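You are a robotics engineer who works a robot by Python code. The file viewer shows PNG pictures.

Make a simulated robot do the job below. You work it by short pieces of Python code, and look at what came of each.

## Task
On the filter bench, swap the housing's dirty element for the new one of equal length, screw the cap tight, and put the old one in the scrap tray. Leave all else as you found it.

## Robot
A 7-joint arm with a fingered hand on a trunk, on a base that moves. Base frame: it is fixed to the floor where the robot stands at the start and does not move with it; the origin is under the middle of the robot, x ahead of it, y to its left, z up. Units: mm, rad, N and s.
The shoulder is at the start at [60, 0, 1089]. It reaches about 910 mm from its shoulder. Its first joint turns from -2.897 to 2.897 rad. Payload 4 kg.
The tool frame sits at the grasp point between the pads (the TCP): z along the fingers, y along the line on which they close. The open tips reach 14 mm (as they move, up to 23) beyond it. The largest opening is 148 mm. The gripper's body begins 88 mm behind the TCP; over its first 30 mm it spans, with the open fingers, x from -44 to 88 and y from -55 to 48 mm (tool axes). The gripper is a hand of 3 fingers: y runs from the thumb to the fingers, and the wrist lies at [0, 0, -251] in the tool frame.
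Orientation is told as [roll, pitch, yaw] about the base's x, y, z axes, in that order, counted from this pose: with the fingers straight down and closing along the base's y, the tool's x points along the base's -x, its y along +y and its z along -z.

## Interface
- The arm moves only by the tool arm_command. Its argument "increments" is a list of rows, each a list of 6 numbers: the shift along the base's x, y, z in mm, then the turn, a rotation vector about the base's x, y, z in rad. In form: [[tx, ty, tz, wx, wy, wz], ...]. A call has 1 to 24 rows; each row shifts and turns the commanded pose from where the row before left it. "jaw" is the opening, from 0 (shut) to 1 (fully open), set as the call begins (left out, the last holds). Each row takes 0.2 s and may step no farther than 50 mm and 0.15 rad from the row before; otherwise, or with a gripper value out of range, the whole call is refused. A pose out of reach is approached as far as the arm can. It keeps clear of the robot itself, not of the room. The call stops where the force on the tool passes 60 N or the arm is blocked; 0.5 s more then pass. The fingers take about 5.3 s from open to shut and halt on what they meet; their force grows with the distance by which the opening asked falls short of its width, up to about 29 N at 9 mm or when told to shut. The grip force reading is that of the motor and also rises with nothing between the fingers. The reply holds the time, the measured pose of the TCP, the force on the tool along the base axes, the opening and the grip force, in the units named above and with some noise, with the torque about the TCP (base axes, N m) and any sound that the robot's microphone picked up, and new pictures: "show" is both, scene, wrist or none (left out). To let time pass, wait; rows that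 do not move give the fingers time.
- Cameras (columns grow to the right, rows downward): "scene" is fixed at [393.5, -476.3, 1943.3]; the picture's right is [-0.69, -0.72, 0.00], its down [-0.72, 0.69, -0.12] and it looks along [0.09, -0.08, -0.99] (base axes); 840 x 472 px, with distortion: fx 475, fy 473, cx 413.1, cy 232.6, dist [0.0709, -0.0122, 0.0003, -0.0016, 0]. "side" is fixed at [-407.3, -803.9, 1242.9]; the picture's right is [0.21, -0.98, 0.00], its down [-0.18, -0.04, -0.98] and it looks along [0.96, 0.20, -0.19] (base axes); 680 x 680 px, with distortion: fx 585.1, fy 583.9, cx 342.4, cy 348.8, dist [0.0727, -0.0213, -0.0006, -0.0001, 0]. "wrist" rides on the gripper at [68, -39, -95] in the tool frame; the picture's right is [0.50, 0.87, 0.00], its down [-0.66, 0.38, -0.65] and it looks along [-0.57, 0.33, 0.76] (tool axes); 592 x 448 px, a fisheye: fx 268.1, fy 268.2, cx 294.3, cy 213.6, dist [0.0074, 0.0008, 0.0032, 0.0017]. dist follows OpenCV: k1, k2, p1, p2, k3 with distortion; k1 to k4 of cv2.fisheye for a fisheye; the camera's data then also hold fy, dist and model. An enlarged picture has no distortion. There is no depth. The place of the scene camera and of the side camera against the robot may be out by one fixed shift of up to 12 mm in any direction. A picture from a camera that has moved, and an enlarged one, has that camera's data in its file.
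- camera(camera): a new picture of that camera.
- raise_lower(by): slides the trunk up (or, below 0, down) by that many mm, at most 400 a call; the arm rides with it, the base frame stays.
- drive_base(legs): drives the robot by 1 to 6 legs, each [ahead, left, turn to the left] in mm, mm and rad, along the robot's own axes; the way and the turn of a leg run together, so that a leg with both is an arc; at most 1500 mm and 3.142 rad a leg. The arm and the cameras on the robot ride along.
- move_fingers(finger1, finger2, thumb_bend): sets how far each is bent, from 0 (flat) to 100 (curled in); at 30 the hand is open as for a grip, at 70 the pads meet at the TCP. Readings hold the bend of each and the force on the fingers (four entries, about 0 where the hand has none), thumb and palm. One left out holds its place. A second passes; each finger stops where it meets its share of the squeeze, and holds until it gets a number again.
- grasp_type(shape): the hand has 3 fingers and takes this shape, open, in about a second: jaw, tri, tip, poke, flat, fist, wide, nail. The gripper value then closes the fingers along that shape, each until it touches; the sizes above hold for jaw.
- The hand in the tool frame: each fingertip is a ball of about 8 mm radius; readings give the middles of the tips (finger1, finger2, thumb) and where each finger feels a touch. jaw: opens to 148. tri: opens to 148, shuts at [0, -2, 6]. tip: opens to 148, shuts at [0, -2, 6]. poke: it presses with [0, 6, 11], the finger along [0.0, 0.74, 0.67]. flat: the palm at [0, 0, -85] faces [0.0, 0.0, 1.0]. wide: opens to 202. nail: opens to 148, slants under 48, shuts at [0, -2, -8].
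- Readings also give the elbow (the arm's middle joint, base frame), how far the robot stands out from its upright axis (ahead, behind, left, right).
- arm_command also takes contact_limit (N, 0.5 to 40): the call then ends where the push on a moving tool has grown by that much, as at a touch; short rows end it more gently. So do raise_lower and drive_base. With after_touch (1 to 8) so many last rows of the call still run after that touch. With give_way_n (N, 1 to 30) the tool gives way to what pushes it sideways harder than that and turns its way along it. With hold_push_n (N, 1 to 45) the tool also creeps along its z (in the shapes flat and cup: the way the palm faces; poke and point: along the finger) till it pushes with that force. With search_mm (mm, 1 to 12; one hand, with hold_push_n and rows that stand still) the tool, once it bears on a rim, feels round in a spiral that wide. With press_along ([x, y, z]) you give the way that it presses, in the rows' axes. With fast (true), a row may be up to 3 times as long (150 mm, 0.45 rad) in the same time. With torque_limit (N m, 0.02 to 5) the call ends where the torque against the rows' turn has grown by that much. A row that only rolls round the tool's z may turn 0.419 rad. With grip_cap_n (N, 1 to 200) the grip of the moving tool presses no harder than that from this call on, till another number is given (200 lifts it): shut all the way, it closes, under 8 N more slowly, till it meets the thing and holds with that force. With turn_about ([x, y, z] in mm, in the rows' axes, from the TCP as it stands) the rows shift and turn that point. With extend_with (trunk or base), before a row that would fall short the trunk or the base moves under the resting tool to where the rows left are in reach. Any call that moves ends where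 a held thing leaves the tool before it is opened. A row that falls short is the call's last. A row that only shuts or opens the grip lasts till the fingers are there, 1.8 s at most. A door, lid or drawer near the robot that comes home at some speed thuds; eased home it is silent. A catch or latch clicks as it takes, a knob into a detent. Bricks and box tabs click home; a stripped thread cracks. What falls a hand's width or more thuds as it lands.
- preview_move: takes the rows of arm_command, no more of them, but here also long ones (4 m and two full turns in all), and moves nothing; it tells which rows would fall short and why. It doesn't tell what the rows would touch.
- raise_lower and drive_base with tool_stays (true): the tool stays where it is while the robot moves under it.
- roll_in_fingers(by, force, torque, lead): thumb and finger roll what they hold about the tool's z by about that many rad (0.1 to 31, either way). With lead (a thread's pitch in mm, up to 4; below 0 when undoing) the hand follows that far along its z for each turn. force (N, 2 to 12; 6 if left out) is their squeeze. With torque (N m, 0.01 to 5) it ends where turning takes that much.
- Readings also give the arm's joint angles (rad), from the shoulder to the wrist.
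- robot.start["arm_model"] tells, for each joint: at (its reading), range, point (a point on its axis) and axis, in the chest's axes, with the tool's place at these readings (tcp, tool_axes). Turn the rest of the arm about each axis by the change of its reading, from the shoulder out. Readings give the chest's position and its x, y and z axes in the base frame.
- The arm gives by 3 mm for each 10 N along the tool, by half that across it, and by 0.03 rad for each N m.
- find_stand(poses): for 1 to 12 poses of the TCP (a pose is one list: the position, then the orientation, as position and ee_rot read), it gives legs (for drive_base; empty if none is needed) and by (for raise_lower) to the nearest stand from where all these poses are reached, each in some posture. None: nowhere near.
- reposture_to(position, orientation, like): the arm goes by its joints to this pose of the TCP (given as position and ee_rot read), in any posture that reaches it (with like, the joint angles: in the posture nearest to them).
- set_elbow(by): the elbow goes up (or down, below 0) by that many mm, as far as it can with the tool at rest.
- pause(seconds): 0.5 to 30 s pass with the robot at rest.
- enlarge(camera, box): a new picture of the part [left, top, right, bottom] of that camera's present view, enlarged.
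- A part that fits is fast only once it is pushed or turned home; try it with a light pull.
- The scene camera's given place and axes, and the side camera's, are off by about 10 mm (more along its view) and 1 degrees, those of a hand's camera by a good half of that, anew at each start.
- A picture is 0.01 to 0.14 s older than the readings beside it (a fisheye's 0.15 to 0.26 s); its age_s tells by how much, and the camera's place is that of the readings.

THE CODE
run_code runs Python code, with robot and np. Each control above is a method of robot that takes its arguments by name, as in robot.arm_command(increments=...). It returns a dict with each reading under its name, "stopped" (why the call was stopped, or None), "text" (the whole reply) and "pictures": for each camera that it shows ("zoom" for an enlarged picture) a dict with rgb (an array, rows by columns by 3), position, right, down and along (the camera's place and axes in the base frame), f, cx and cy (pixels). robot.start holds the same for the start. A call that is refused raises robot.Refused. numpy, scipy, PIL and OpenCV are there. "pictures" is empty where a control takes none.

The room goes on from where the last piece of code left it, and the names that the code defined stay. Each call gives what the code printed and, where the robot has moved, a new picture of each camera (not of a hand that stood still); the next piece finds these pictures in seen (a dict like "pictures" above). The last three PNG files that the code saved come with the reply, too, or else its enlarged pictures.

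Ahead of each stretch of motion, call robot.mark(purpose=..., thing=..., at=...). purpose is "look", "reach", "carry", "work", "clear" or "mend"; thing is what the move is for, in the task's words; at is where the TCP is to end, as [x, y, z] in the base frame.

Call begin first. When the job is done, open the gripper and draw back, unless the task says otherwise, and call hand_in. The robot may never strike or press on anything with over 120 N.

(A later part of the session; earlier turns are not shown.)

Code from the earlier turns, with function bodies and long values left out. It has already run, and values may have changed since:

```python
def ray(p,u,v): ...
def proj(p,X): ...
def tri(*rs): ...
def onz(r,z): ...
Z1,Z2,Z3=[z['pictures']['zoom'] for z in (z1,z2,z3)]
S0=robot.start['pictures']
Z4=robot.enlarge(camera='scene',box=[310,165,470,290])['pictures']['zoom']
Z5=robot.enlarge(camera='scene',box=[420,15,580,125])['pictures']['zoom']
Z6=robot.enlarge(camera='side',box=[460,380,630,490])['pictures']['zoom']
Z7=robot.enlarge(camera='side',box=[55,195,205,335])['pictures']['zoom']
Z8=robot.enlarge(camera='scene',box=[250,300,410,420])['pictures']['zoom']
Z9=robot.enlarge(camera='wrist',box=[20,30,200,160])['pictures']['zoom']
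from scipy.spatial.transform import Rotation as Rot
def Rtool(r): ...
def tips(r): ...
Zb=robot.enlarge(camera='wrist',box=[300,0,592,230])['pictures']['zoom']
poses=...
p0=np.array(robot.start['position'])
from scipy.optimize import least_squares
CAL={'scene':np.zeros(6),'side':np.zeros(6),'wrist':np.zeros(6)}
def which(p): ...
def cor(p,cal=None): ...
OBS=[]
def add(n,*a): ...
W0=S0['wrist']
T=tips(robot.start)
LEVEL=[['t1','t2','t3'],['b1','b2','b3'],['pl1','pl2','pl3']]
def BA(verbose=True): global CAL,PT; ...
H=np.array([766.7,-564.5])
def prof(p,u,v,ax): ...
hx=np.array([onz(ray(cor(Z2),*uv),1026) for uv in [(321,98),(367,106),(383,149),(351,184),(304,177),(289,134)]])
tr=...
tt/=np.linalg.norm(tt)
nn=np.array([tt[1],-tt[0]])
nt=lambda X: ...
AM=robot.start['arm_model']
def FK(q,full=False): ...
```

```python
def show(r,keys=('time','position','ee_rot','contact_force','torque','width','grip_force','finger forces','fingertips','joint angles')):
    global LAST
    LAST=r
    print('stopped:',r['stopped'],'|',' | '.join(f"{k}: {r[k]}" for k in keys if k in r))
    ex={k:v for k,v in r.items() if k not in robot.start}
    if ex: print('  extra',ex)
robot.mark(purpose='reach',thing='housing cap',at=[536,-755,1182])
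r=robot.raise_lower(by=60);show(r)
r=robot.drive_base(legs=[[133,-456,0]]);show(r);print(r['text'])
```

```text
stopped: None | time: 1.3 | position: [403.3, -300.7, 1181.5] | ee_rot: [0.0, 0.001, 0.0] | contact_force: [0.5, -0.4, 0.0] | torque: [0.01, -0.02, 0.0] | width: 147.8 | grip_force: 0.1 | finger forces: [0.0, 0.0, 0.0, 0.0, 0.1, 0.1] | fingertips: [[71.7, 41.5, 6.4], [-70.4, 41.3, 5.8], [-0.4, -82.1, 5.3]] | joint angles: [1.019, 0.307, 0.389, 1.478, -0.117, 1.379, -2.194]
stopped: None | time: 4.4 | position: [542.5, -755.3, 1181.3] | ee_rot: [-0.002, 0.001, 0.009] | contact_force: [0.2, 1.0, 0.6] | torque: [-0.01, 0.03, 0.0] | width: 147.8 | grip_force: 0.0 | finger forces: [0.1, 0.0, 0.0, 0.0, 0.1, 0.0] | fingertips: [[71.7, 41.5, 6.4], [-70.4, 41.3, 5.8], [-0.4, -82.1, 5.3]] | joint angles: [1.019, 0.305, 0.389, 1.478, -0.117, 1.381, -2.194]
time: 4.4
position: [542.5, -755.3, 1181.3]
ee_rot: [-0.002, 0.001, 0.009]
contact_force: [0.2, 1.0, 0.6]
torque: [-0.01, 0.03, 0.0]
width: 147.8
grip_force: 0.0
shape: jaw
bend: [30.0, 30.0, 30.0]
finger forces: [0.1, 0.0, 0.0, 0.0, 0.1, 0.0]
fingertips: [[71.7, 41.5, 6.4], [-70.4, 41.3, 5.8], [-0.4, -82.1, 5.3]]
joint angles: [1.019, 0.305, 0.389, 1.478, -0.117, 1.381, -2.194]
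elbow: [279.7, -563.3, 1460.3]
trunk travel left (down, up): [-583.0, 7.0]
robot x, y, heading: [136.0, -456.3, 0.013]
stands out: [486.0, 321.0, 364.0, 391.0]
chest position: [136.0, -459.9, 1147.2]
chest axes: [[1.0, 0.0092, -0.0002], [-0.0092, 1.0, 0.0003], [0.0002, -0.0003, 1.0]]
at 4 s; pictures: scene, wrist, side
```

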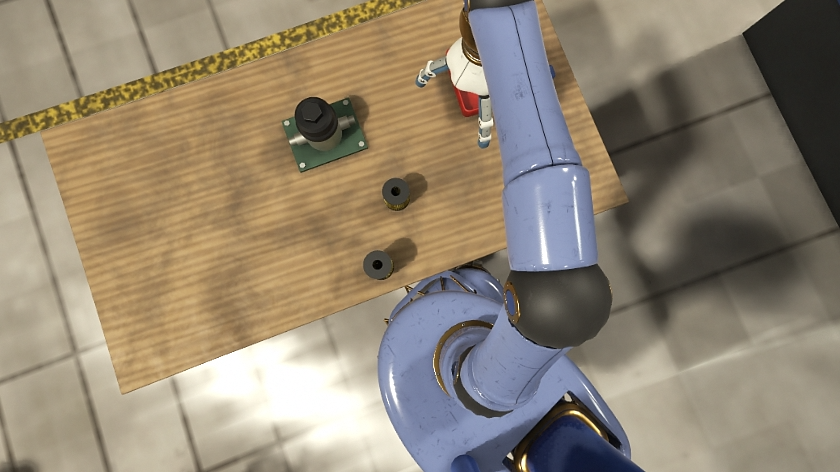

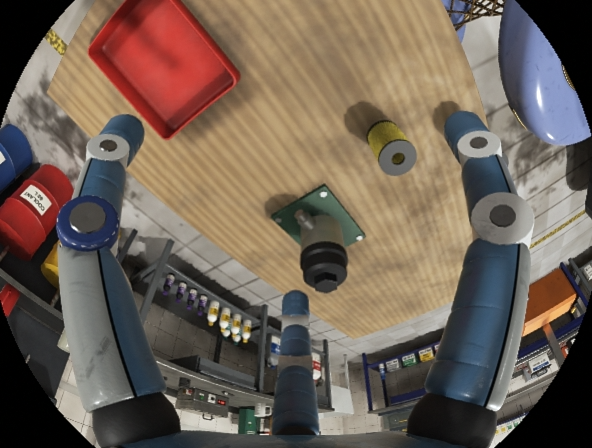

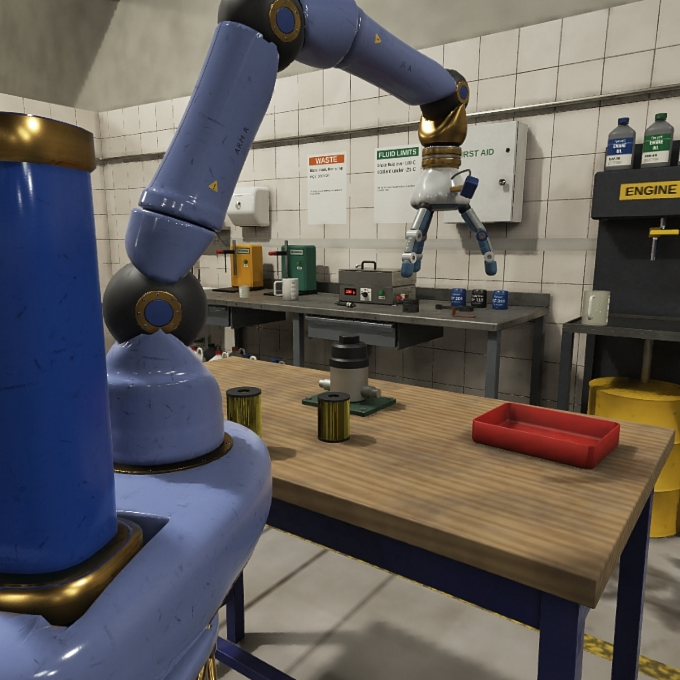

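```python
R1=LAST;W1=seen['wrist']
Zd=robot.enlarge(camera='wrist',box=[260,110,440,300])['pictures']['zoom']
Ze=robot.enlarge(camera='side',box=[390,180,510,300])['pictures']['zoom']
Zf=robot.enlarge(camera='scene',box=[390,50,550,160])['pictures']['zoom']
for k in ['hex','b1','b2','b3','pl1','short']: print(k,proj(cor(Zd),PT[k]))
print(proj(cor(Ze),tips(R1)),proj(cor(Zf),tips(R1)))
print(Zd['position'],W1['position'],np.array(R1['position'])+Rtool(R1)@[68,-39,-95])
```

```text
hex [[201.878 525.607]]
b1 [[192.638 273.83 ]]
b2 [[292.116 392.16 ]]
b3 [[ 71.465 343.237]]
pl1 [[197.486 249.964]]
short [[409.271 170.425]]
[[ 98.675 525.94 ]
 [146.95  495.981]
 [573.928 511.543]] [[485.02  404.009]
 [218.482 140.434]
 [580.942  49.267]]
[ 475.5 -794.1 1278.3] [ 475.5 -794.1 1278.3] [ 474.947 -794.719 1276.446]
at 4 s; pictures: 034_zoom.png, 035_zoom.png, 036_zoom.png
```

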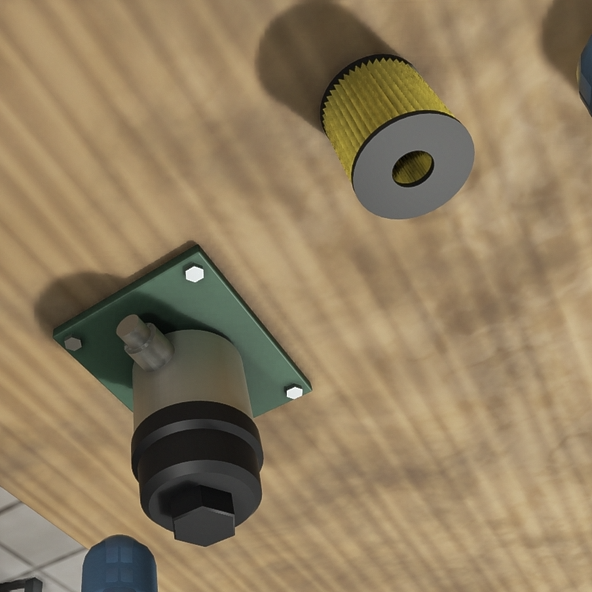

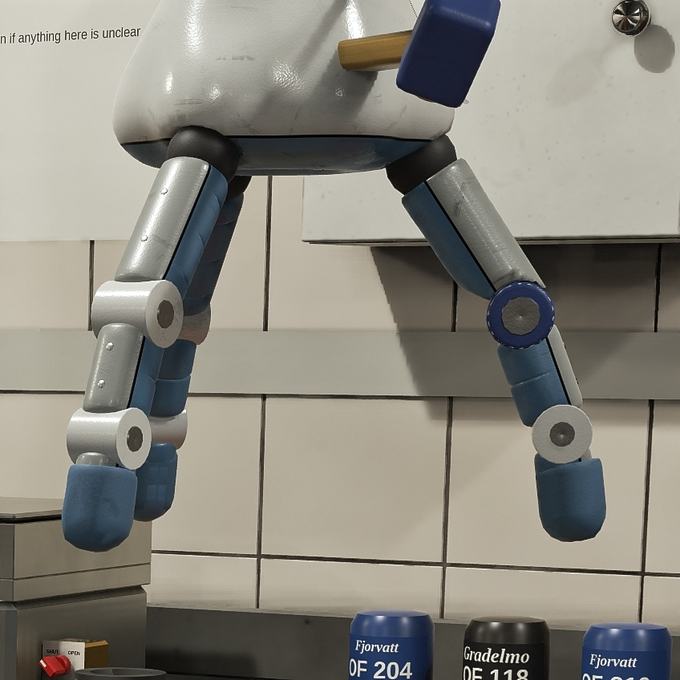

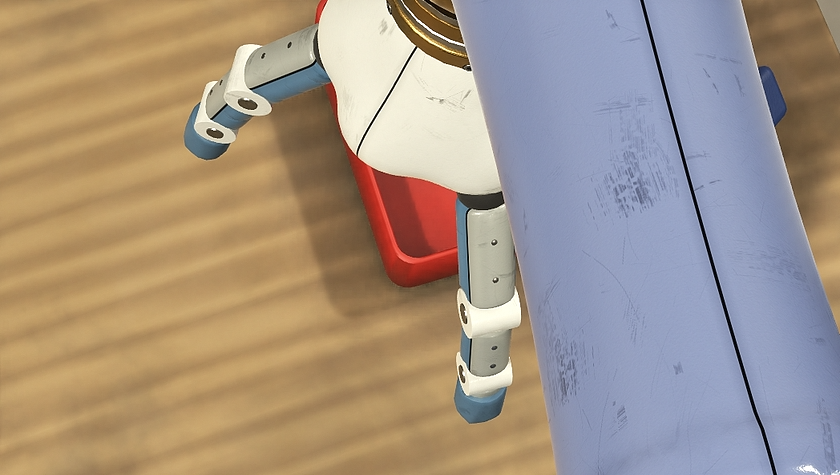

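```python
T=tips(R1)
add('hex',(Zd,204,526,1));add('b1',(Zd,194.5,274,1));add('b2',(Zd,294.5,393,1));add('b3',(Zd,72.5,344,1));add('short',(Zd,413,168.5,1))
add(T[0],(Ze,99,524,4),(Zf,480,404,7));add(T[1],(Ze,147,496,5),(Zf,208,139,7));add(T[2],(Ze,572,514,4))
BA()
YAW=LAST['ee_rot'][2]
CP=np.array(LAST['position'],float);CR=Rot.from_euler('xyz',LAST['ee_rot'])
def ease(n,ramp=3):
    w=np.minimum(np.minimum(np.arange(1,n+1),np.arange(n,0,-1)),ramp).astype(float)
    return np.concatenate([[0],np.cumsum(w)/w.sum()])
def path_rows(pts,n,dyaw=0,ramp=3,smooth=0,start=None):
    P=np.array([CP if start is None else start]+list(pts),float)
    s=np.concatenate([[0],np.cumsum(np.linalg.norm(np.diff(P,axis=0),axis=1))])+np.arange(len(P))*1e-9
    u=np.linspace(0,s[-1],600);D=np.stack([np.interp(u,s,P[:,i]) for i in range(3)],1)
    if smooth:
        k=max(1,int(smooth/s[-1]*600))
        E=np.concatenate([2*D[0]-D[k:0:-1],D,2*D[-1]-D[-2:-k-2:-1]])
        D=np.stack([np.convolve(E[:,i],np.ones(2*k+1)/(2*k+1),'valid') for i in range(3)],1)
    e=ease(n,ramp);Q=np.stack([np.interp(e*s[-1],u,D[:,i]) for i in range(3)],1)
    rows=np.zeros((n,6));rows[:,:3]=np.diff(Q,axis=0);rows[:,5]=np.diff(e)*dyaw
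    return rows
def run(rows,**k):
    global CP,YAW
    rows=np.array(rows,float)
    r=robot.arm_command(increments=rows.tolist(),**k);show(r)
    YAW+=rows[:,5].sum()
    if r['stopped'] or 'hold_push_n' in k or 'give_way_n' in k or 'turn_about' in k: CP=np.array(r['position'],float)
    else: CP=CP+rows[:,:3].sum(0)
    print('  CP',CP.round(1),'chest z',r['chest position'][2])
    return r
H=PT['hex'][:2].copy()
rows=path_rows([[H[0]-15,H[1]-12,1100],[H[0],H[1],1060]],22,dyaw=-4.35,smooth=25)
rows[:,3]+=0.002/22;rows[:,4]-=0.001/22
print(robot.preview_move(increments=rows.tolist())['text'])
robot.mark(purpose='reach',thing='housing cap',at=[H[0],H[1],1007])
try: r=run(rows,jaw=0.72)
except robot.Refused as e: print('refused',e)
```

```text
cost 11.378750725239795 116 {'scene': array([-12.839,   3.988, -21.849,   0.003,   0.001,  -0.002]), 'side': array([ -4.116,  -4.622, -14.37 ,  -0.001,   0.   ,   0.006]), 'wrist': array([ 1.032, -2.238,  6.031,  0.01 , -0.007,  0.005])}
b1 [ 691.7 -609.   892.9] [1.6 0.9 1.1]
b2 [ 746.1 -481.7  892.9] [1.7 1.1 1.1]
b3 [ 785.8 -649.2  893. ] [1.9 1.  1.2]
hex [ 765.4 -565.7 1026.9] [1.5 1.  1.1]
long [ 463.4 -451.6  979.7] [1.  0.6 0.7]
pl1 [ 676.9 -614.8  888.3] [1.9 1.  1.2]
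pl2 [ 739.5 -468.7  888.3] [1.9 1.2 1.2]
pl3 [ 790.7 -663.1  888.3] [2.2 1.2 1.2]
short [ 550.2 -582.7  955.5] [1.1 0.7 0.8]
t1 [643.5 111.1 876.3] [2.8 3.1 1.7]
t2 [ 193.  -946.   876.4] [2.7 1.8 1.7]
t3 [1190.1 -124.8  876.3] [5.  3.5 1.8]
every row is in reach
fingertips at the last pose, as now bent (base frame): [[752.0, -645.0, 1055.0], [701.0, -513.0, 1055.0], [841.0, -535.0, 1055.0]]
refused row 3 steps farther than a row can; nothing moved
at 4 s; pictures: scene, wrist, side
```

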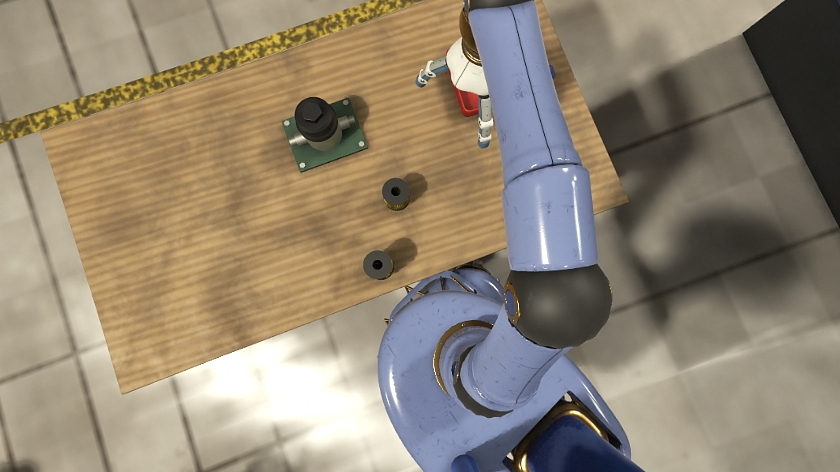

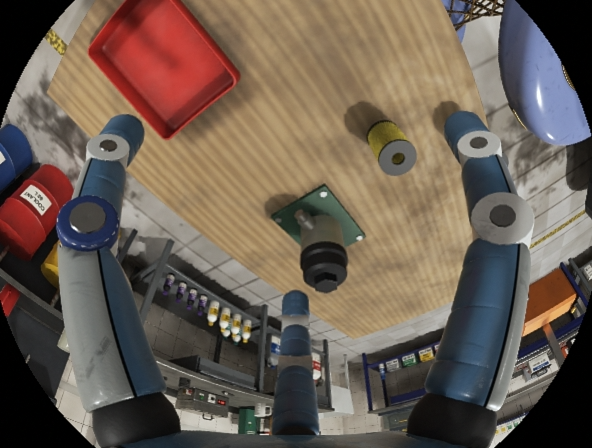

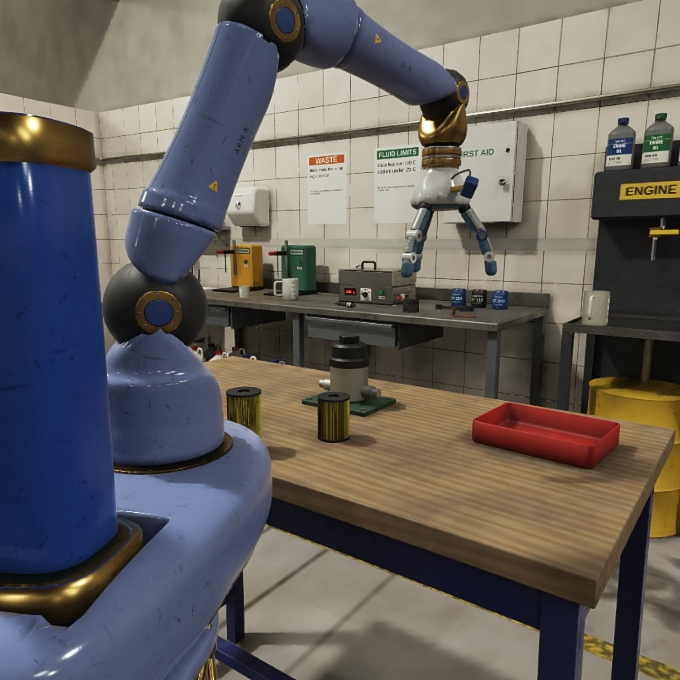

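```python
rows=path_rows([[H[0]-15,H[1]-12,1100],[H[0],H[1],1055]],31,dyaw=-4.35,smooth=25,ramp=2)
rows[:,3]+=0.002/31;rows[:,4]-=0.001/31
r=run(rows[:24],jaw=0.72)
if not r['stopped']: r=run(rows[24:])
Zg=robot.enlarge(camera='side',box=[290,270,410,410])['pictures']['zoom']
Zh=robot.enlarge(camera='wrist',box=[170,60,420,300])['pictures']['zoom']
print(proj(cor(Zh),PT['hex']),proj(cor(Zg),tips(LAST)))
```

```text
stopped: None | time: 9.7 | position: [733.1, -592.7, 1108.4] | ee_rot: [0.004, -0.001, 2.883] | contact_force: [0.4, -0.4, 0.7] | torque: [0.0, 0.01, 0.0] | width: 104.1 | grip_force: 0.0 | finger forces: [0.0, 0.0, 0.0, 0.0, 0.0, 0.1] | fingertips: [[53.0, 30.6, 5.8], [-52.6, 30.9, 6.1], [-0.3, -60.7, 6.5]] | joint angles: [0.164, 0.641, -0.154, 1.162, 0.089, 1.346, 1.531]
  extra {"joints allow a turn about the tool's z of": [1.571, -5.061]}
  CP [ 733.2 -592.3 1106.7] chest z 1148.4
stopped: None | time: 11.5 | position: [763.5, -564.8, 1056.3] | ee_rot: [0.002, -0.003, 1.938] | contact_force: [0.5, 0.3, -0.4] | torque: [0.01, 0.0, -0.01] | width: 104.1 | grip_force: 0.0 | finger forces: [0.1, 0.0, 0.0, 0.1, 0.0, 0.0] | fingertips: [[53.0, 30.6, 5.8], [-52.6, 30.9, 6.1], [-0.3, -60.7, 6.5]] | joint angles: [0.04, 0.777, -0.295, 1.108, 0.216, 1.288, 2.47]
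  extra {"joints allow a turn about the tool's z of": [0.698, -5.934]}
  CP [ 765.4 -565.7 1055. ] chest z 1148.2
[[294.685 312.234]] [[470.036 271.238]
 [220.061 276.759]
 [310.94  245.158]]
at 12 s; pictures: scene, wrist, side, 042_zoom.png, 043_zoom.png
```

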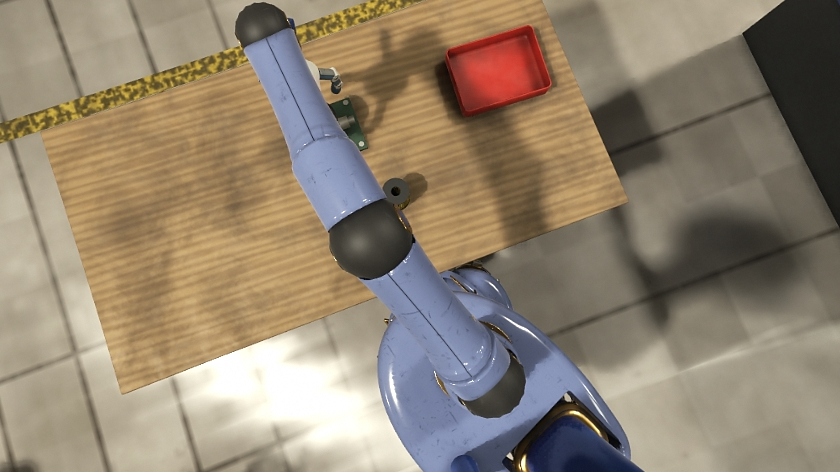

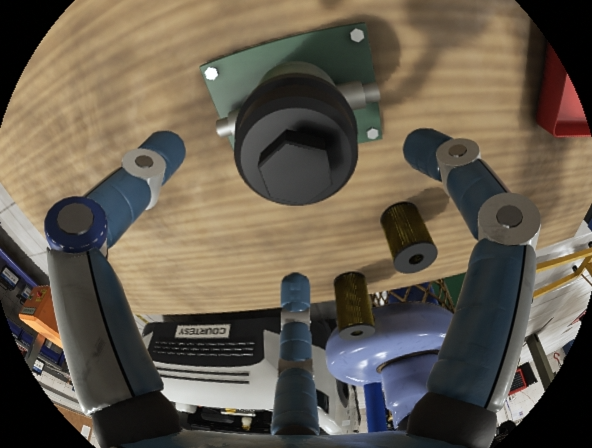

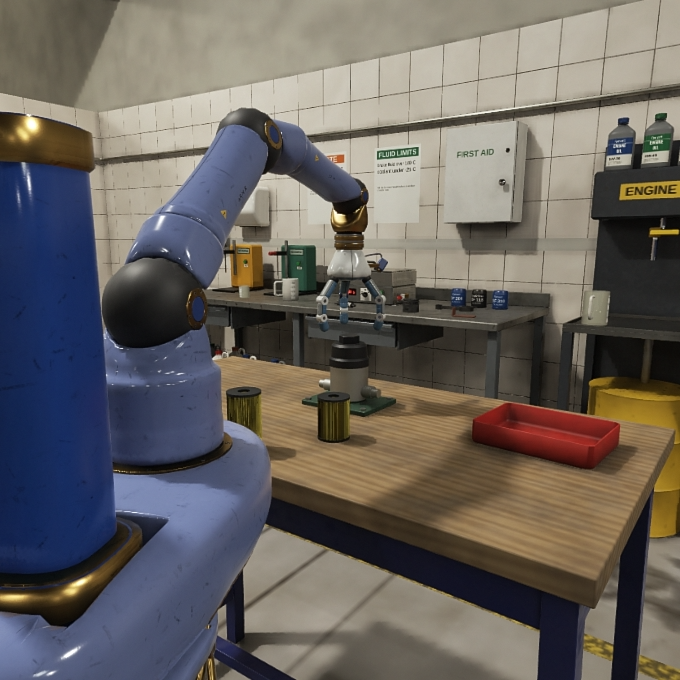

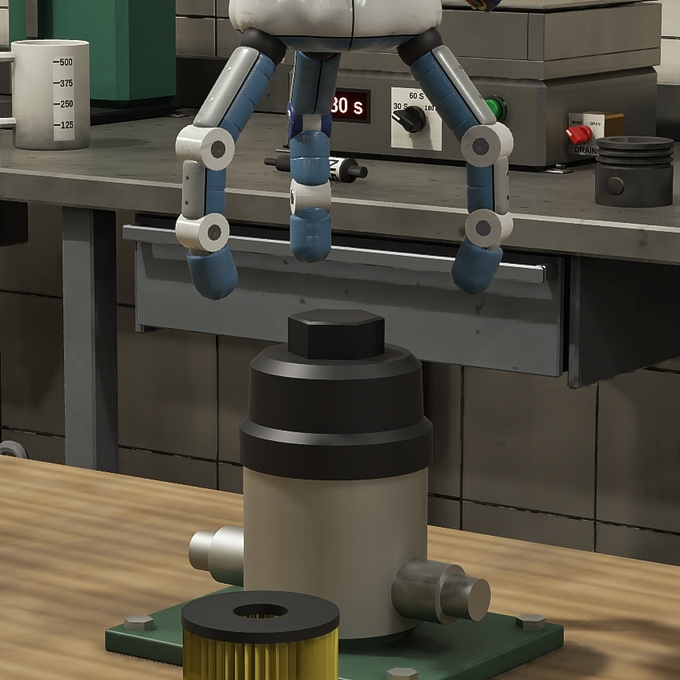

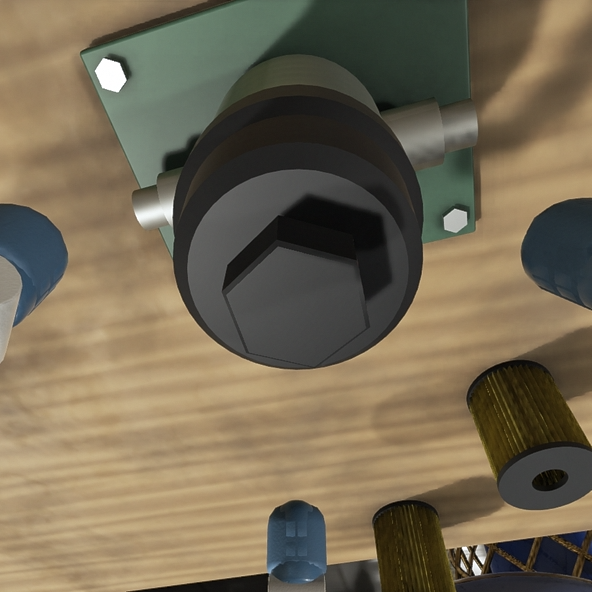

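```python
add('hex',(Zh,297.6,310.2,2.5));add('b1',(Zh,456,220.5,2));add('short',(Zh,550,480.5,2))
BA(False);print(PT['hex'],PT['short'],PT['long'],PT['t1'])
H=PT['hex'][:2].copy()
ps=np.array([robot.camera(camera='wrist')['pictures']['wrist']['position'] for _ in range(4)]);print(ps)
CP=np.array([764.0,-565.0,1056.2])
r=run(path_rows([[H[0],H[1],1001]],6,dyaw=-0.33,ramp=2))
robot.mark(purpose='reach',thing='housing cap',at=[H[0],H[1],1001])
r=run(np.zeros((1,6)),jaw=0.0)
print(r['text'])
Zg=robot.enlarge(camera='side',box=[290,280,410,410])['pictures']['zoom']
```

```text
[ 764.593 -565.616 1026.586] [ 549.657 -581.879  955.4  ] [ 463.004 -451.228  979.815] [642.859 111.051 876.772]
[[ 826.  -614.3 1151.4]
 [ 826.  -614.3 1151.4]
 [ 826.  -614.3 1151.4]
 [ 826.  -614.3 1151.4]]
stopped: None | time: 13.3 | position: [765.3, -566.2, 1000.0] | ee_rot: [0.002, 0.0, 1.607] | contact_force: [-0.9, -0.5, -0.5] | torque: [-0.01, 0.03, 0.02] | width: 104.1 | grip_force: 0.0 | finger forces: [0.0, 0.0, 0.0, 0.1, 0.0, 0.0] | fingertips: [[53.0, 30.6, 5.8], [-52.6, 30.9, 6.1], [-0.3, -60.7, 6.5]] | joint angles: [0.002, 0.843, -0.356, 1.178, 0.286, 1.169, 2.754]
  extra {"joints allow a turn about the tool's z of": [0.349, -6.283]}
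  CP [ 764.6 -565.6 1001. ] chest z 1148.2
stopped: None | time: 15.6 | position: [765.8, -566.5, 999.8] | ee_rot: [0.004, -0.001, 1.604] | contact_force: [1.8, -0.7, 0.7] | torque: [0.01, 0.06, -0.1] | width: 68.7 | grip_force: 28.6 | finger forces: [25.0, 24.4, 0.0, 0.0, 26.2, 0.0] | fingertips: [[37.5, 22.3, 5.0], [-36.7, 20.6, 4.8], [0.4, -40.8, 4.5]] | joint angles: [0.002, 0.845, -0.356, 1.176, 0.286, 1.171, 2.756]
  extra {'mean force': [0.26, -0.18, 0.01], 'touch': [[33.0, 19.3, 5.7], [-33.1, 19.9, 5.7], [-1.2, -36.6, 6.3]], "joints allow a turn about the tool's z of": [0.349, -6.283]}
  CP [ 764.6 -565.6 1001. ] chest z 1148.1
time: 15.6
position: [765.8, -566.5, 999.8]
ee_rot: [0.004, -0.001, 1.604]
contact_force: [1.8, -0.7, 0.7]
mean force: [0.26, -0.18, 0.01]
torque: [0.01, 0.06, -0.1]
width: 68.7
grip_force: 28.6
shape: jaw
bend: [51.0, 51.0, 51.0]
finger forces: [25.0, 24.4, 0.0, 0.0, 26.2, 0.0]
fingertips: [[37.5, 22.3, 5.0], [-36.7, 20.6, 4.8], [0.4, -40.8, 4.5]]
touch: [[33.0, 19.3, 5.7], [-33.1, 19.9, 5.7], [-1.2, -36.6, 6.3]]
joint angles: [0.002, 0.845, -0.356, 1.176, 0.286, 1.171, 2.756]
elbow: [473.1, -472.1, 1348.3]
joints allow a turn about the tool's z of: [0.349, -6.283]
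trunk travel left (down, up): [-583.0, 7.0]
robot x, y, heading: [135.9, -456.0, 0.013]
stands out: [706.0, 322.0, 365.0, 303.0]
chest position: [137.0, -458.2, 1148.1]
chest axes: [[1.0, 0.0091, -0.0003], [-0.0091, 1.0, 0.0], [0.0003, 0.0, 1.0]]
at 16 s; pictures: scene, wrist, side, 051_zoom.png
```

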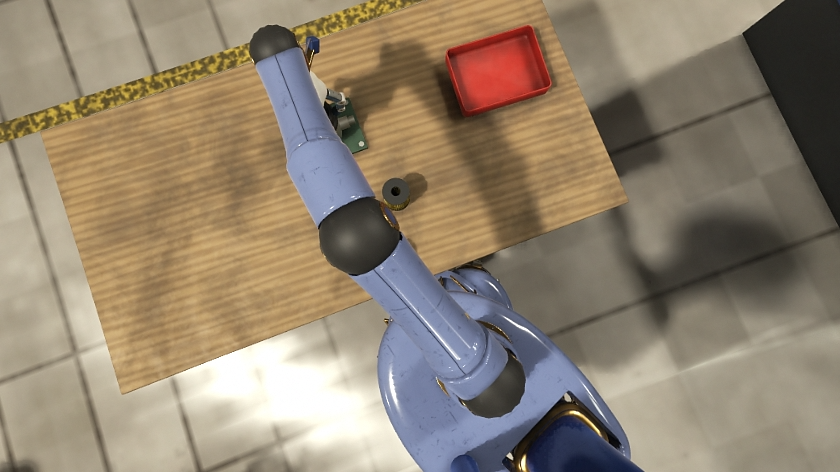

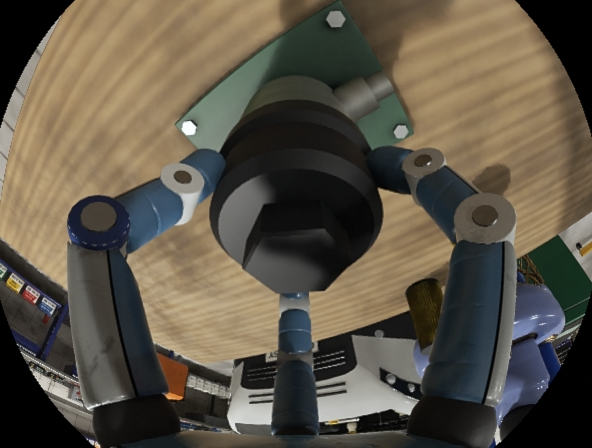

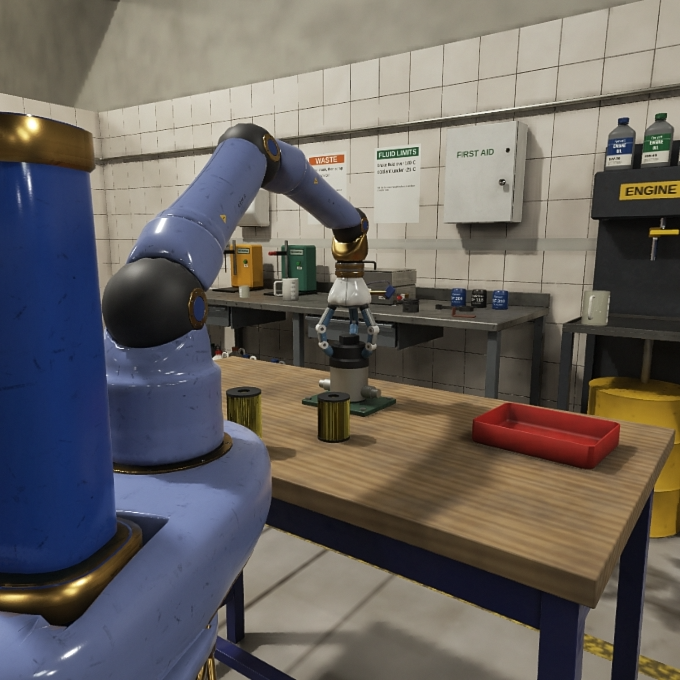

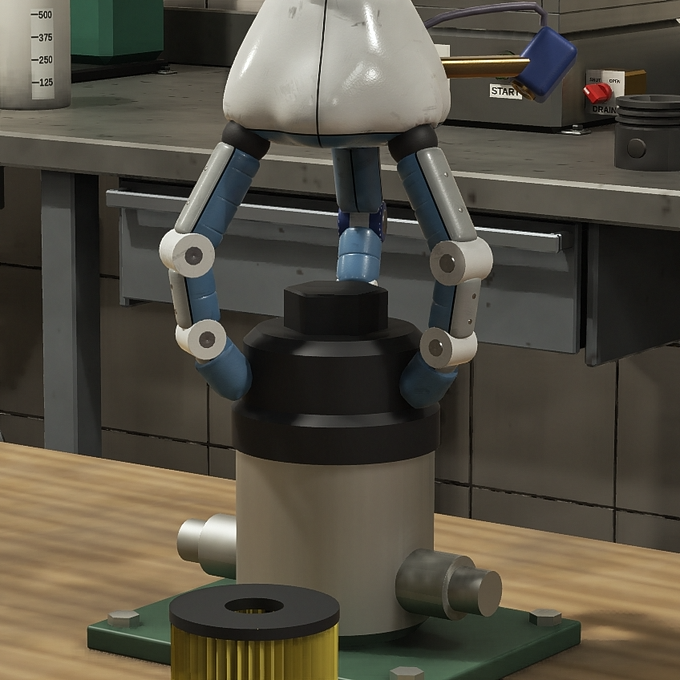

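```python
WG=seen['wrist'];RG=LAST;ZG0=Zg
robot.mark(purpose='work',thing='housing cap',at=[H[0],H[1],1003])
w=[.04,.08,.1,.12,.14,.14,.14,.14,.14,.14,.14,.14,.11]
r=run([[0,0,a/6.283*3,0,0,a] for a in w],torque_limit=3.0)
print(r['text'])
Zg=robot.enlarge(camera='side',box=[290,280,410,410])['pictures']['zoom']
```

```text
stopped: None | time: 18.6 | position: [764.1, -564.9, 1000.4] | ee_rot: [0.005, -0.005, -3.1] | contact_force: [-3.3, 1.2, 0.0] | torque: [-0.01, -0.03, -0.01] | width: 68.7 | grip_force: 29.1 | finger forces: [27.7, 24.5, 0.1, 0.0, 27.5, 0.1] | fingertips: [[36.0, 20.8, 5.1], [-36.7, 20.6, 4.8], [0.4, -40.8, 4.5]] | joint angles: [0.192, 0.813, -0.005, 1.185, 0.0, 1.145, 1.344]
  extra {'touch': [[34.3, 17.2, 6.0], [-31.8, 19.8, 5.6], [-0.7, -37.1, 5.9]], "joints allow a turn about the tool's z of": [1.92, -4.887]}
  CP [ 764.6 -565.6 1001.7] chest z 1148.2
time: 18.6
position: [764.1, -564.9, 1000.4]
ee_rot: [0.005, -0.005, -3.1]
contact_force: [-3.3, 1.2, 0.0]
torque: [-0.01, -0.03, -0.01]
width: 68.7
grip_force: 29.1
shape: jaw
bend: [51.0, 52.0, 51.0]
finger forces: [27.7, 24.5, 0.1, 0.0, 27.5, 0.1]
fingertips: [[36.0, 20.8, 5.1], [-36.7, 20.6, 4.8], [0.4, -40.8, 4.5]]
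touch: [[34.3, 17.2, 6.0], [-31.8, 19.8, 5.6], [-0.7, -37.1, 5.9]]
joint angles: [0.192, 0.813, -0.005, 1.185, 0.0, 1.145, 1.344]
elbow: [462.9, -507.3, 1350.9]
joints allow a turn about the tool's z of: [1.92, -4.887]
trunk travel left (down, up): [-583.0, 7.0]
robot x, y, heading: [135.9, -456.0, 0.013]
stands out: [721.0, 322.0, 365.0, 303.0]
chest position: [136.6, -458.0, 1148.2]
chest axes: [[1.0, 0.0093, 0.0], [-0.0093, 1.0, -0.0001], [0.0, 0.0001, 1.0]]
at 19 s; pictures: scene, wrist, side, 054_zoom.png
```

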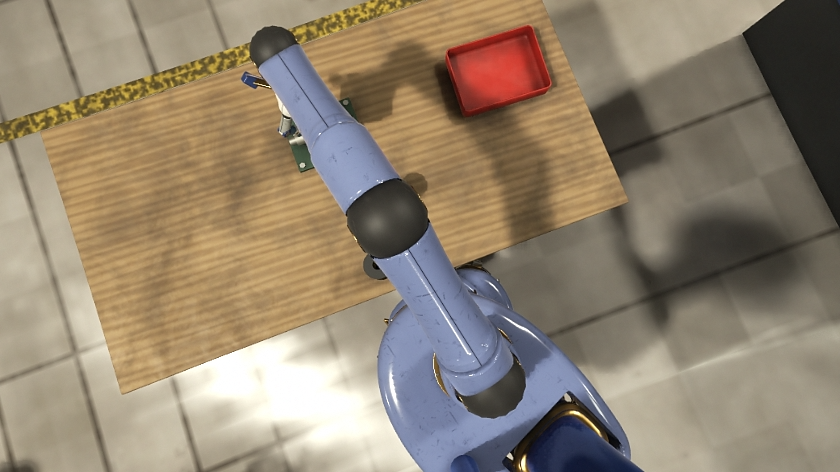

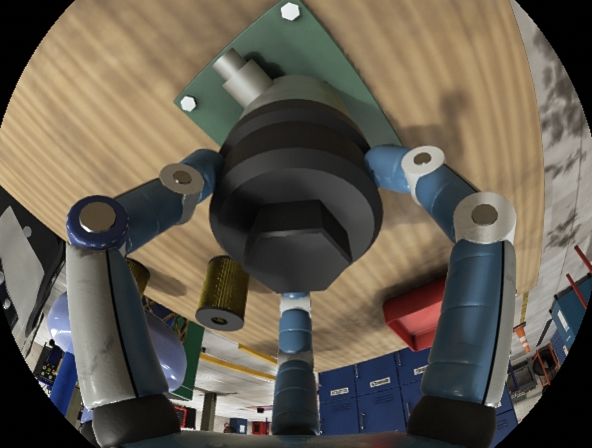

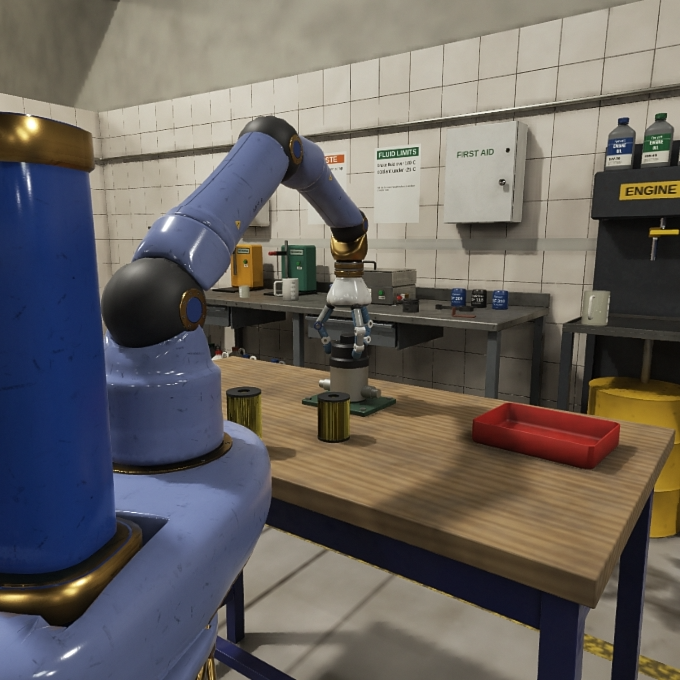

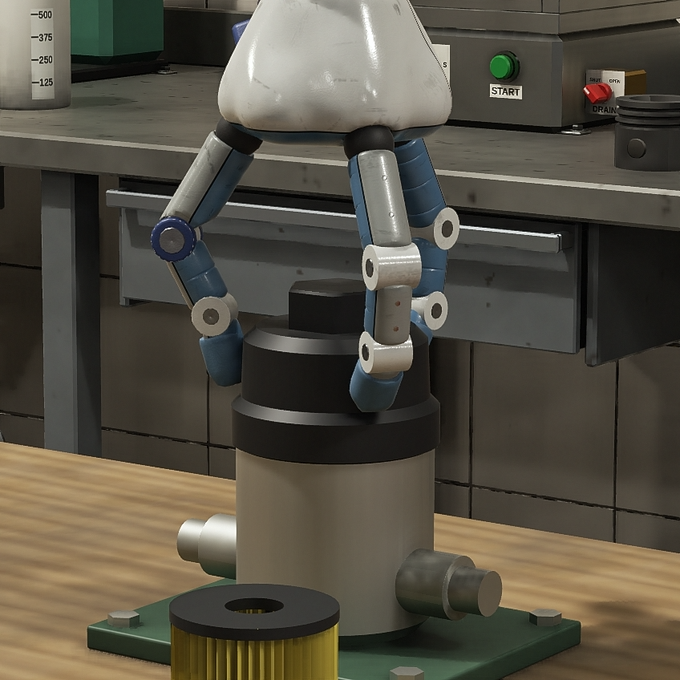

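```python
e=np.diff(ease(24,1))
rows=np.zeros((24,6));rows[:,5]=0.148;rows[:,2]=0.148/6.283*3;rows[:4,2]+=0.35;rows[:4,0]-=0.1
r=run(rows,torque_limit=2.0)
print(r['text'])
Zg=robot.enlarge(camera='side',box=[290,280,410,410])['pictures']['zoom']
```

```text
stopped: None | time: 23.7 | position: [764.7, -566.7, 1002.6] | ee_rot: [0.004, 0.004, 0.454] | contact_force: [0.3, -1.2, -7.1] | torque: [0.04, 0.04, -0.06] | width: 68.6 | grip_force: 29.6 | finger forces: [26.1, 24.1, 0.1, 0.0, 26.4, 0.1] | fingertips: [[38.2, 21.1, 5.6], [-35.4, 21.2, 4.6], [0.4, -40.8, 4.5]] | joint angles: [0.567, 0.918, 0.705, 1.18, -0.572, 1.241, -1.897]
  extra {'touch': [[33.5, 18.1, 6.3], [-32.2, 19.8, 6.2], [-1.8, -37.0, 6.5]], "joints allow a turn about the tool's z of": [5.585, -1.222]}
  CP [ 764.2 -565.6 1004.8] chest z 1149.7
time: 23.7
position: [764.7, -566.7, 1002.6]
ee_rot: [0.004, 0.004, 0.454]
contact_force: [0.3, -1.2, -7.1]
torque: [0.04, 0.04, -0.06]
width: 68.6
grip_force: 29.6
shape: jaw
bend: [51.0, 52.0, 51.0]
finger forces: [26.1, 24.1, 0.1, 0.0, 26.4, 0.1]
fingertips: [[38.2, 21.1, 5.6], [-35.4, 21.2, 4.6], [0.4, -40.8, 4.5]]
touch: [[33.5, 18.1, 6.3], [-32.2, 19.8, 6.2], [-1.8, -37.0, 6.5]]
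joint angles: [0.567, 0.918, 0.705, 1.18, -0.572, 1.241, -1.897]
elbow: [448.7, -586.8, 1329.5]
joints allow a turn about the tool's z of: [5.585, -1.222]
trunk travel left (down, up): [-583.0, 7.0]
robot x, y, heading: [135.9, -456.0, 0.013]
stands out: [679.0, 322.0, 364.0, 303.0]
chest position: [136.7, -459.0, 1149.7]
chest axes: [[1.0, 0.0093, -0.0009], [-0.0093, 1.0, 0.0003], [0.0009, -0.0003, 1.0]]
at 24 s; pictures: scene, wrist, side, 057_zoom.png
```

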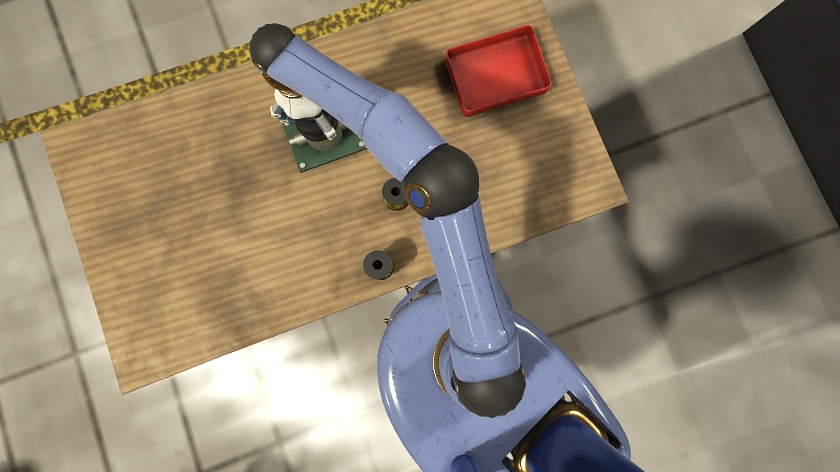

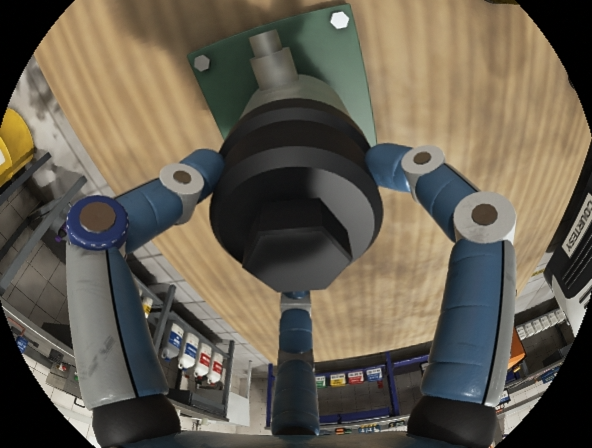

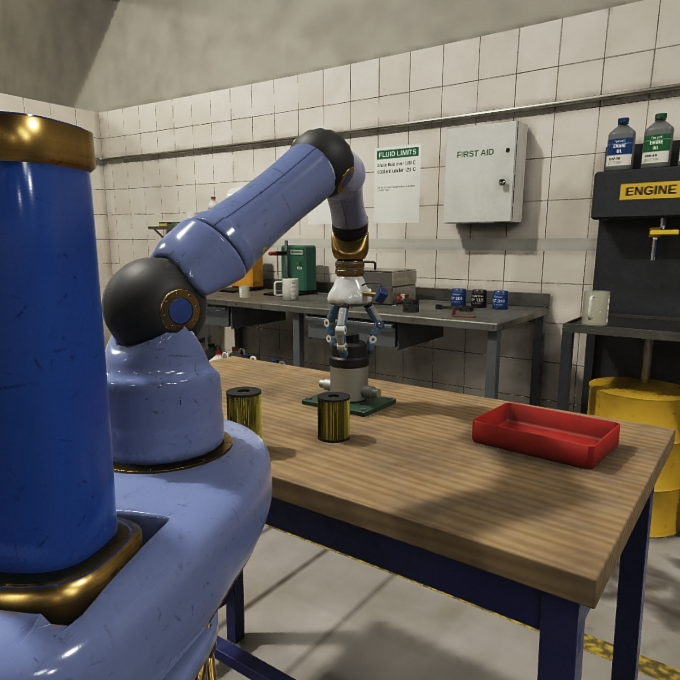

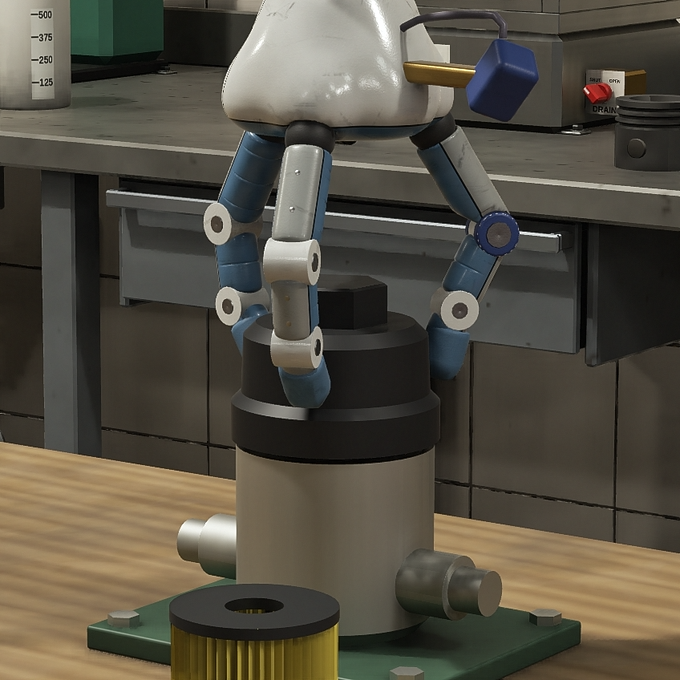

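```python
rows=np.zeros((8,6));rows[:,5]=0.135;rows[:,2]=0.135/6.283*3
r=run(rows,torque_limit=2.0)
Zg=robot.enlarge(camera='side',box=[290,280,410,410])['pictures']['zoom']
```

```text
stopped: None | time: 25.6 | position: [765.7, -566.0, 1004.1] | ee_rot: [0.003, 0.0, 1.528] | contact_force: [2.3, -0.2, -7.6] | torque: [-0.09, 0.03, -0.05] | width: 68.7 | grip_force: 28.8 | finger forces: [25.9, 24.1, 0.0, 0.0, 27.7, 0.0] | fingertips: [[38.2, 21.1, 5.6], [-35.4, 21.2, 4.6], [0.1, -42.3, 5.5]] | joint angles: [0.649, 0.99, 0.909, 1.18, -0.754, 1.307, -2.88]
  extra {'touch': [[34.2, 18.1, 6.3], [-32.1, 19.0, 5.6], [-1.7, -37.7, 6.3]], "joints allow a turn about the tool's z of": [6.283, -0.175]}
  CP [ 764.2 -565.6 1005.4] chest z 1149.6
at 26 s; pictures: scene, wrist, side, 060_zoom.png
```

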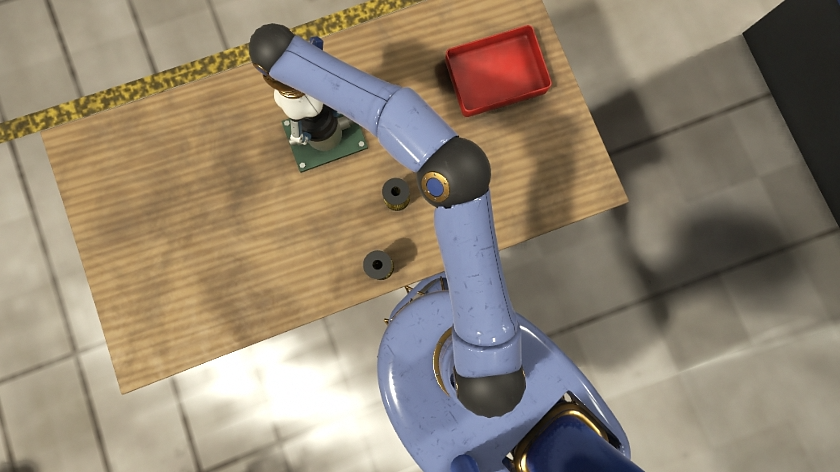

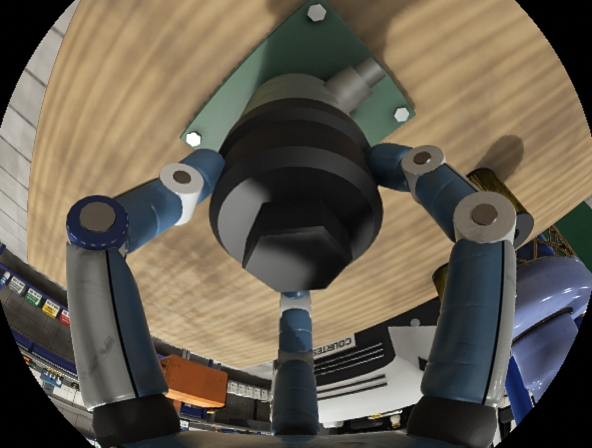

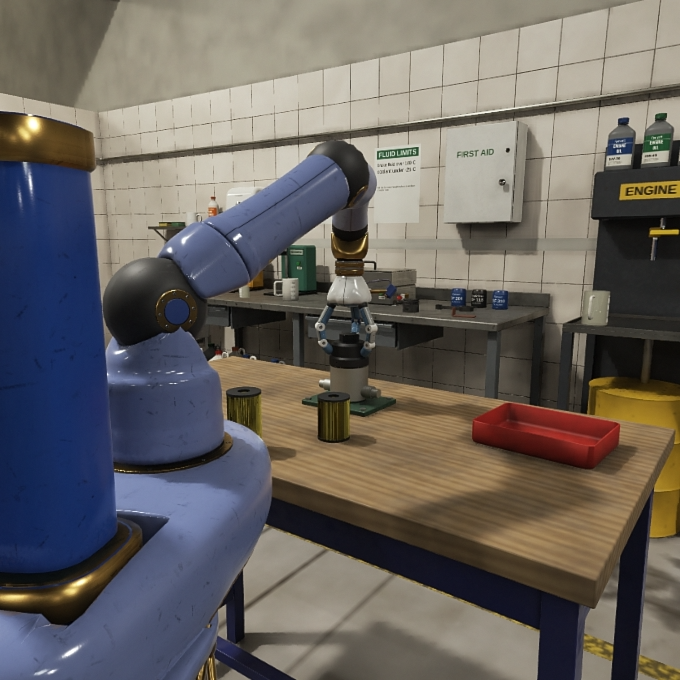

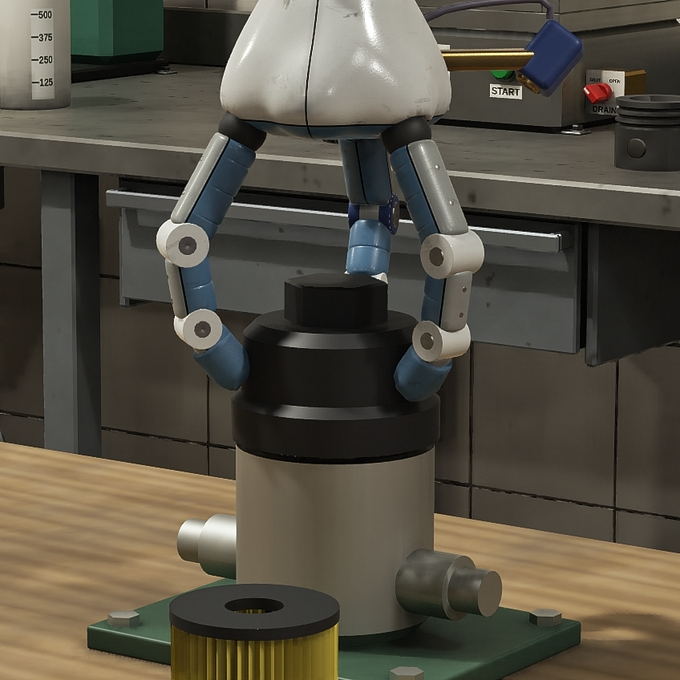

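```python
TURNED=6.21
robot.mark(purpose='work',thing='housing cap',at=[H[0],H[1],1004])
r=run(np.zeros((1,6)),jaw=0.63)
assert r['width']>84
rows=np.zeros((17,6));rows[:,5]=np.diff(ease(17,2))*-6.2
r=run(rows)
r=run([[0.3,0,-1.3,0,0,0]]+[[0]*6]*6,jaw=0.0)
print(r['text'])
```

```text
stopped: None | time: 28.2 | position: [766.3, -565.6, 1003.0] | ee_rot: [0.003, 0.0, 1.528] | contact_force: [0.0, 0.1, -0.3] | torque: [0.0, 0.0, 0.0] | width: 92.7 | grip_force: 0.0 | finger forces: [0.1, 0.0, 0.1, 0.0, 0.0, 0.1] | fingertips: [[48.2, 26.9, 5.5], [-46.7, 26.5, 6.5], [0.0, -54.8, 6.1]] | joint angles: [0.646, 0.993, 0.908, 1.173, -0.754, 1.311, -2.882]
  extra {'mean force': [-0.39, 0.17, 0.4], "joints allow a turn about the tool's z of": [6.283, -0.175]}
  CP [ 764.2 -565.6 1005.4] chest z 1148.3
stopped: None | time: 32.1 | position: [765.5, -566.2, 1006.2] | ee_rot: [-0.004, -0.002, 1.612] | contact_force: [-0.3, 0.2, 0.3] | torque: [-0.03, 0.01, -0.01] | width: 92.7 | grip_force: 0.0 | finger forces: [0.0, 0.0, 0.1, 0.1, 0.0, 0.0] | fingertips: [[46.8, 27.9, 6.6], [-46.7, 26.5, 6.5], [0.0, -54.8, 6.1]] | joint angles: [-0.005, 0.836, -0.37, 1.182, 0.298, 1.173, 2.742]
  extra {"joints allow a turn about the tool's z of": [0.349, -6.283]}
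  CP [ 764.2 -565.6 1005.4] chest z 1148.7
stopped: None | time: 33.7 | position: [766.3, -567.3, 1003.9] | ee_rot: [-0.005, -0.001, 1.617] | contact_force: [0.3, -0.7, 0.2] | torque: [0.0, -0.04, -0.04] | width: 69.5 | grip_force: 28.8 | finger forces: [24.4, 24.6, 0.1, 0.1, 25.2, 0.0] | fingertips: [[38.4, 20.7, 6.6], [-37.0, 21.9, 5.6], [0.1, -41.6, 5.2]] | joint angles: [-0.003, 0.838, -0.368, 1.182, 0.298, 1.169, 2.738]
  extra {'mean force': [0.29, 0.17, 0.05], 'touch': [[33.5, 20.1, 6.1], [-32.8, 20.0, 6.2], [-1.1, -37.1, 5.7]], "joints allow a turn about the tool's z of": [0.349, -6.283]}
  CP [ 764.5 -565.6 1004.1] chest z 1148.7
time: 33.7
position: [766.3, -567.3, 1003.9]
ee_rot: [-0.005, -0.001, 1.617]
contact_force: [0.3, -0.7, 0.2]
mean force: [0.29, 0.17, 0.05]
torque: [0.0, -0.04, -0.04]
width: 69.5
grip_force: 28.8
shape: jaw
bend: [51.0, 51.0, 51.0]
finger forces: [24.4, 24.6, 0.1, 0.1, 25.2, 0.0]
fingertips: [[38.4, 20.7, 6.6], [-37.0, 21.9, 5.6], [0.1, -41.6, 5.2]]
touch: [[33.5, 20.1, 6.1], [-32.8, 20.0, 6.2], [-1.1, -37.1, 5.7]]
joint angles: [-0.003, 0.838, -0.368, 1.182, 0.298, 1.169, 2.738]
elbow: [467.0, -469.0, 1346.5]
joints allow a turn about the tool's z of: [0.349, -6.283]
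trunk travel left (down, up): [-583.0, 7.0]
robot x, y, heading: [135.9, -456.0, 0.013]
stands out: [706.0, 322.0, 365.0, 303.0]
chest position: [136.9, -458.3, 1148.7]
chest axes: [[1.0, 0.0092, -0.0003], [-0.0092, 1.0, 0.0], [0.0003, 0.0, 1.0]]
at 34 s; pictures: scene, wrist, side
```

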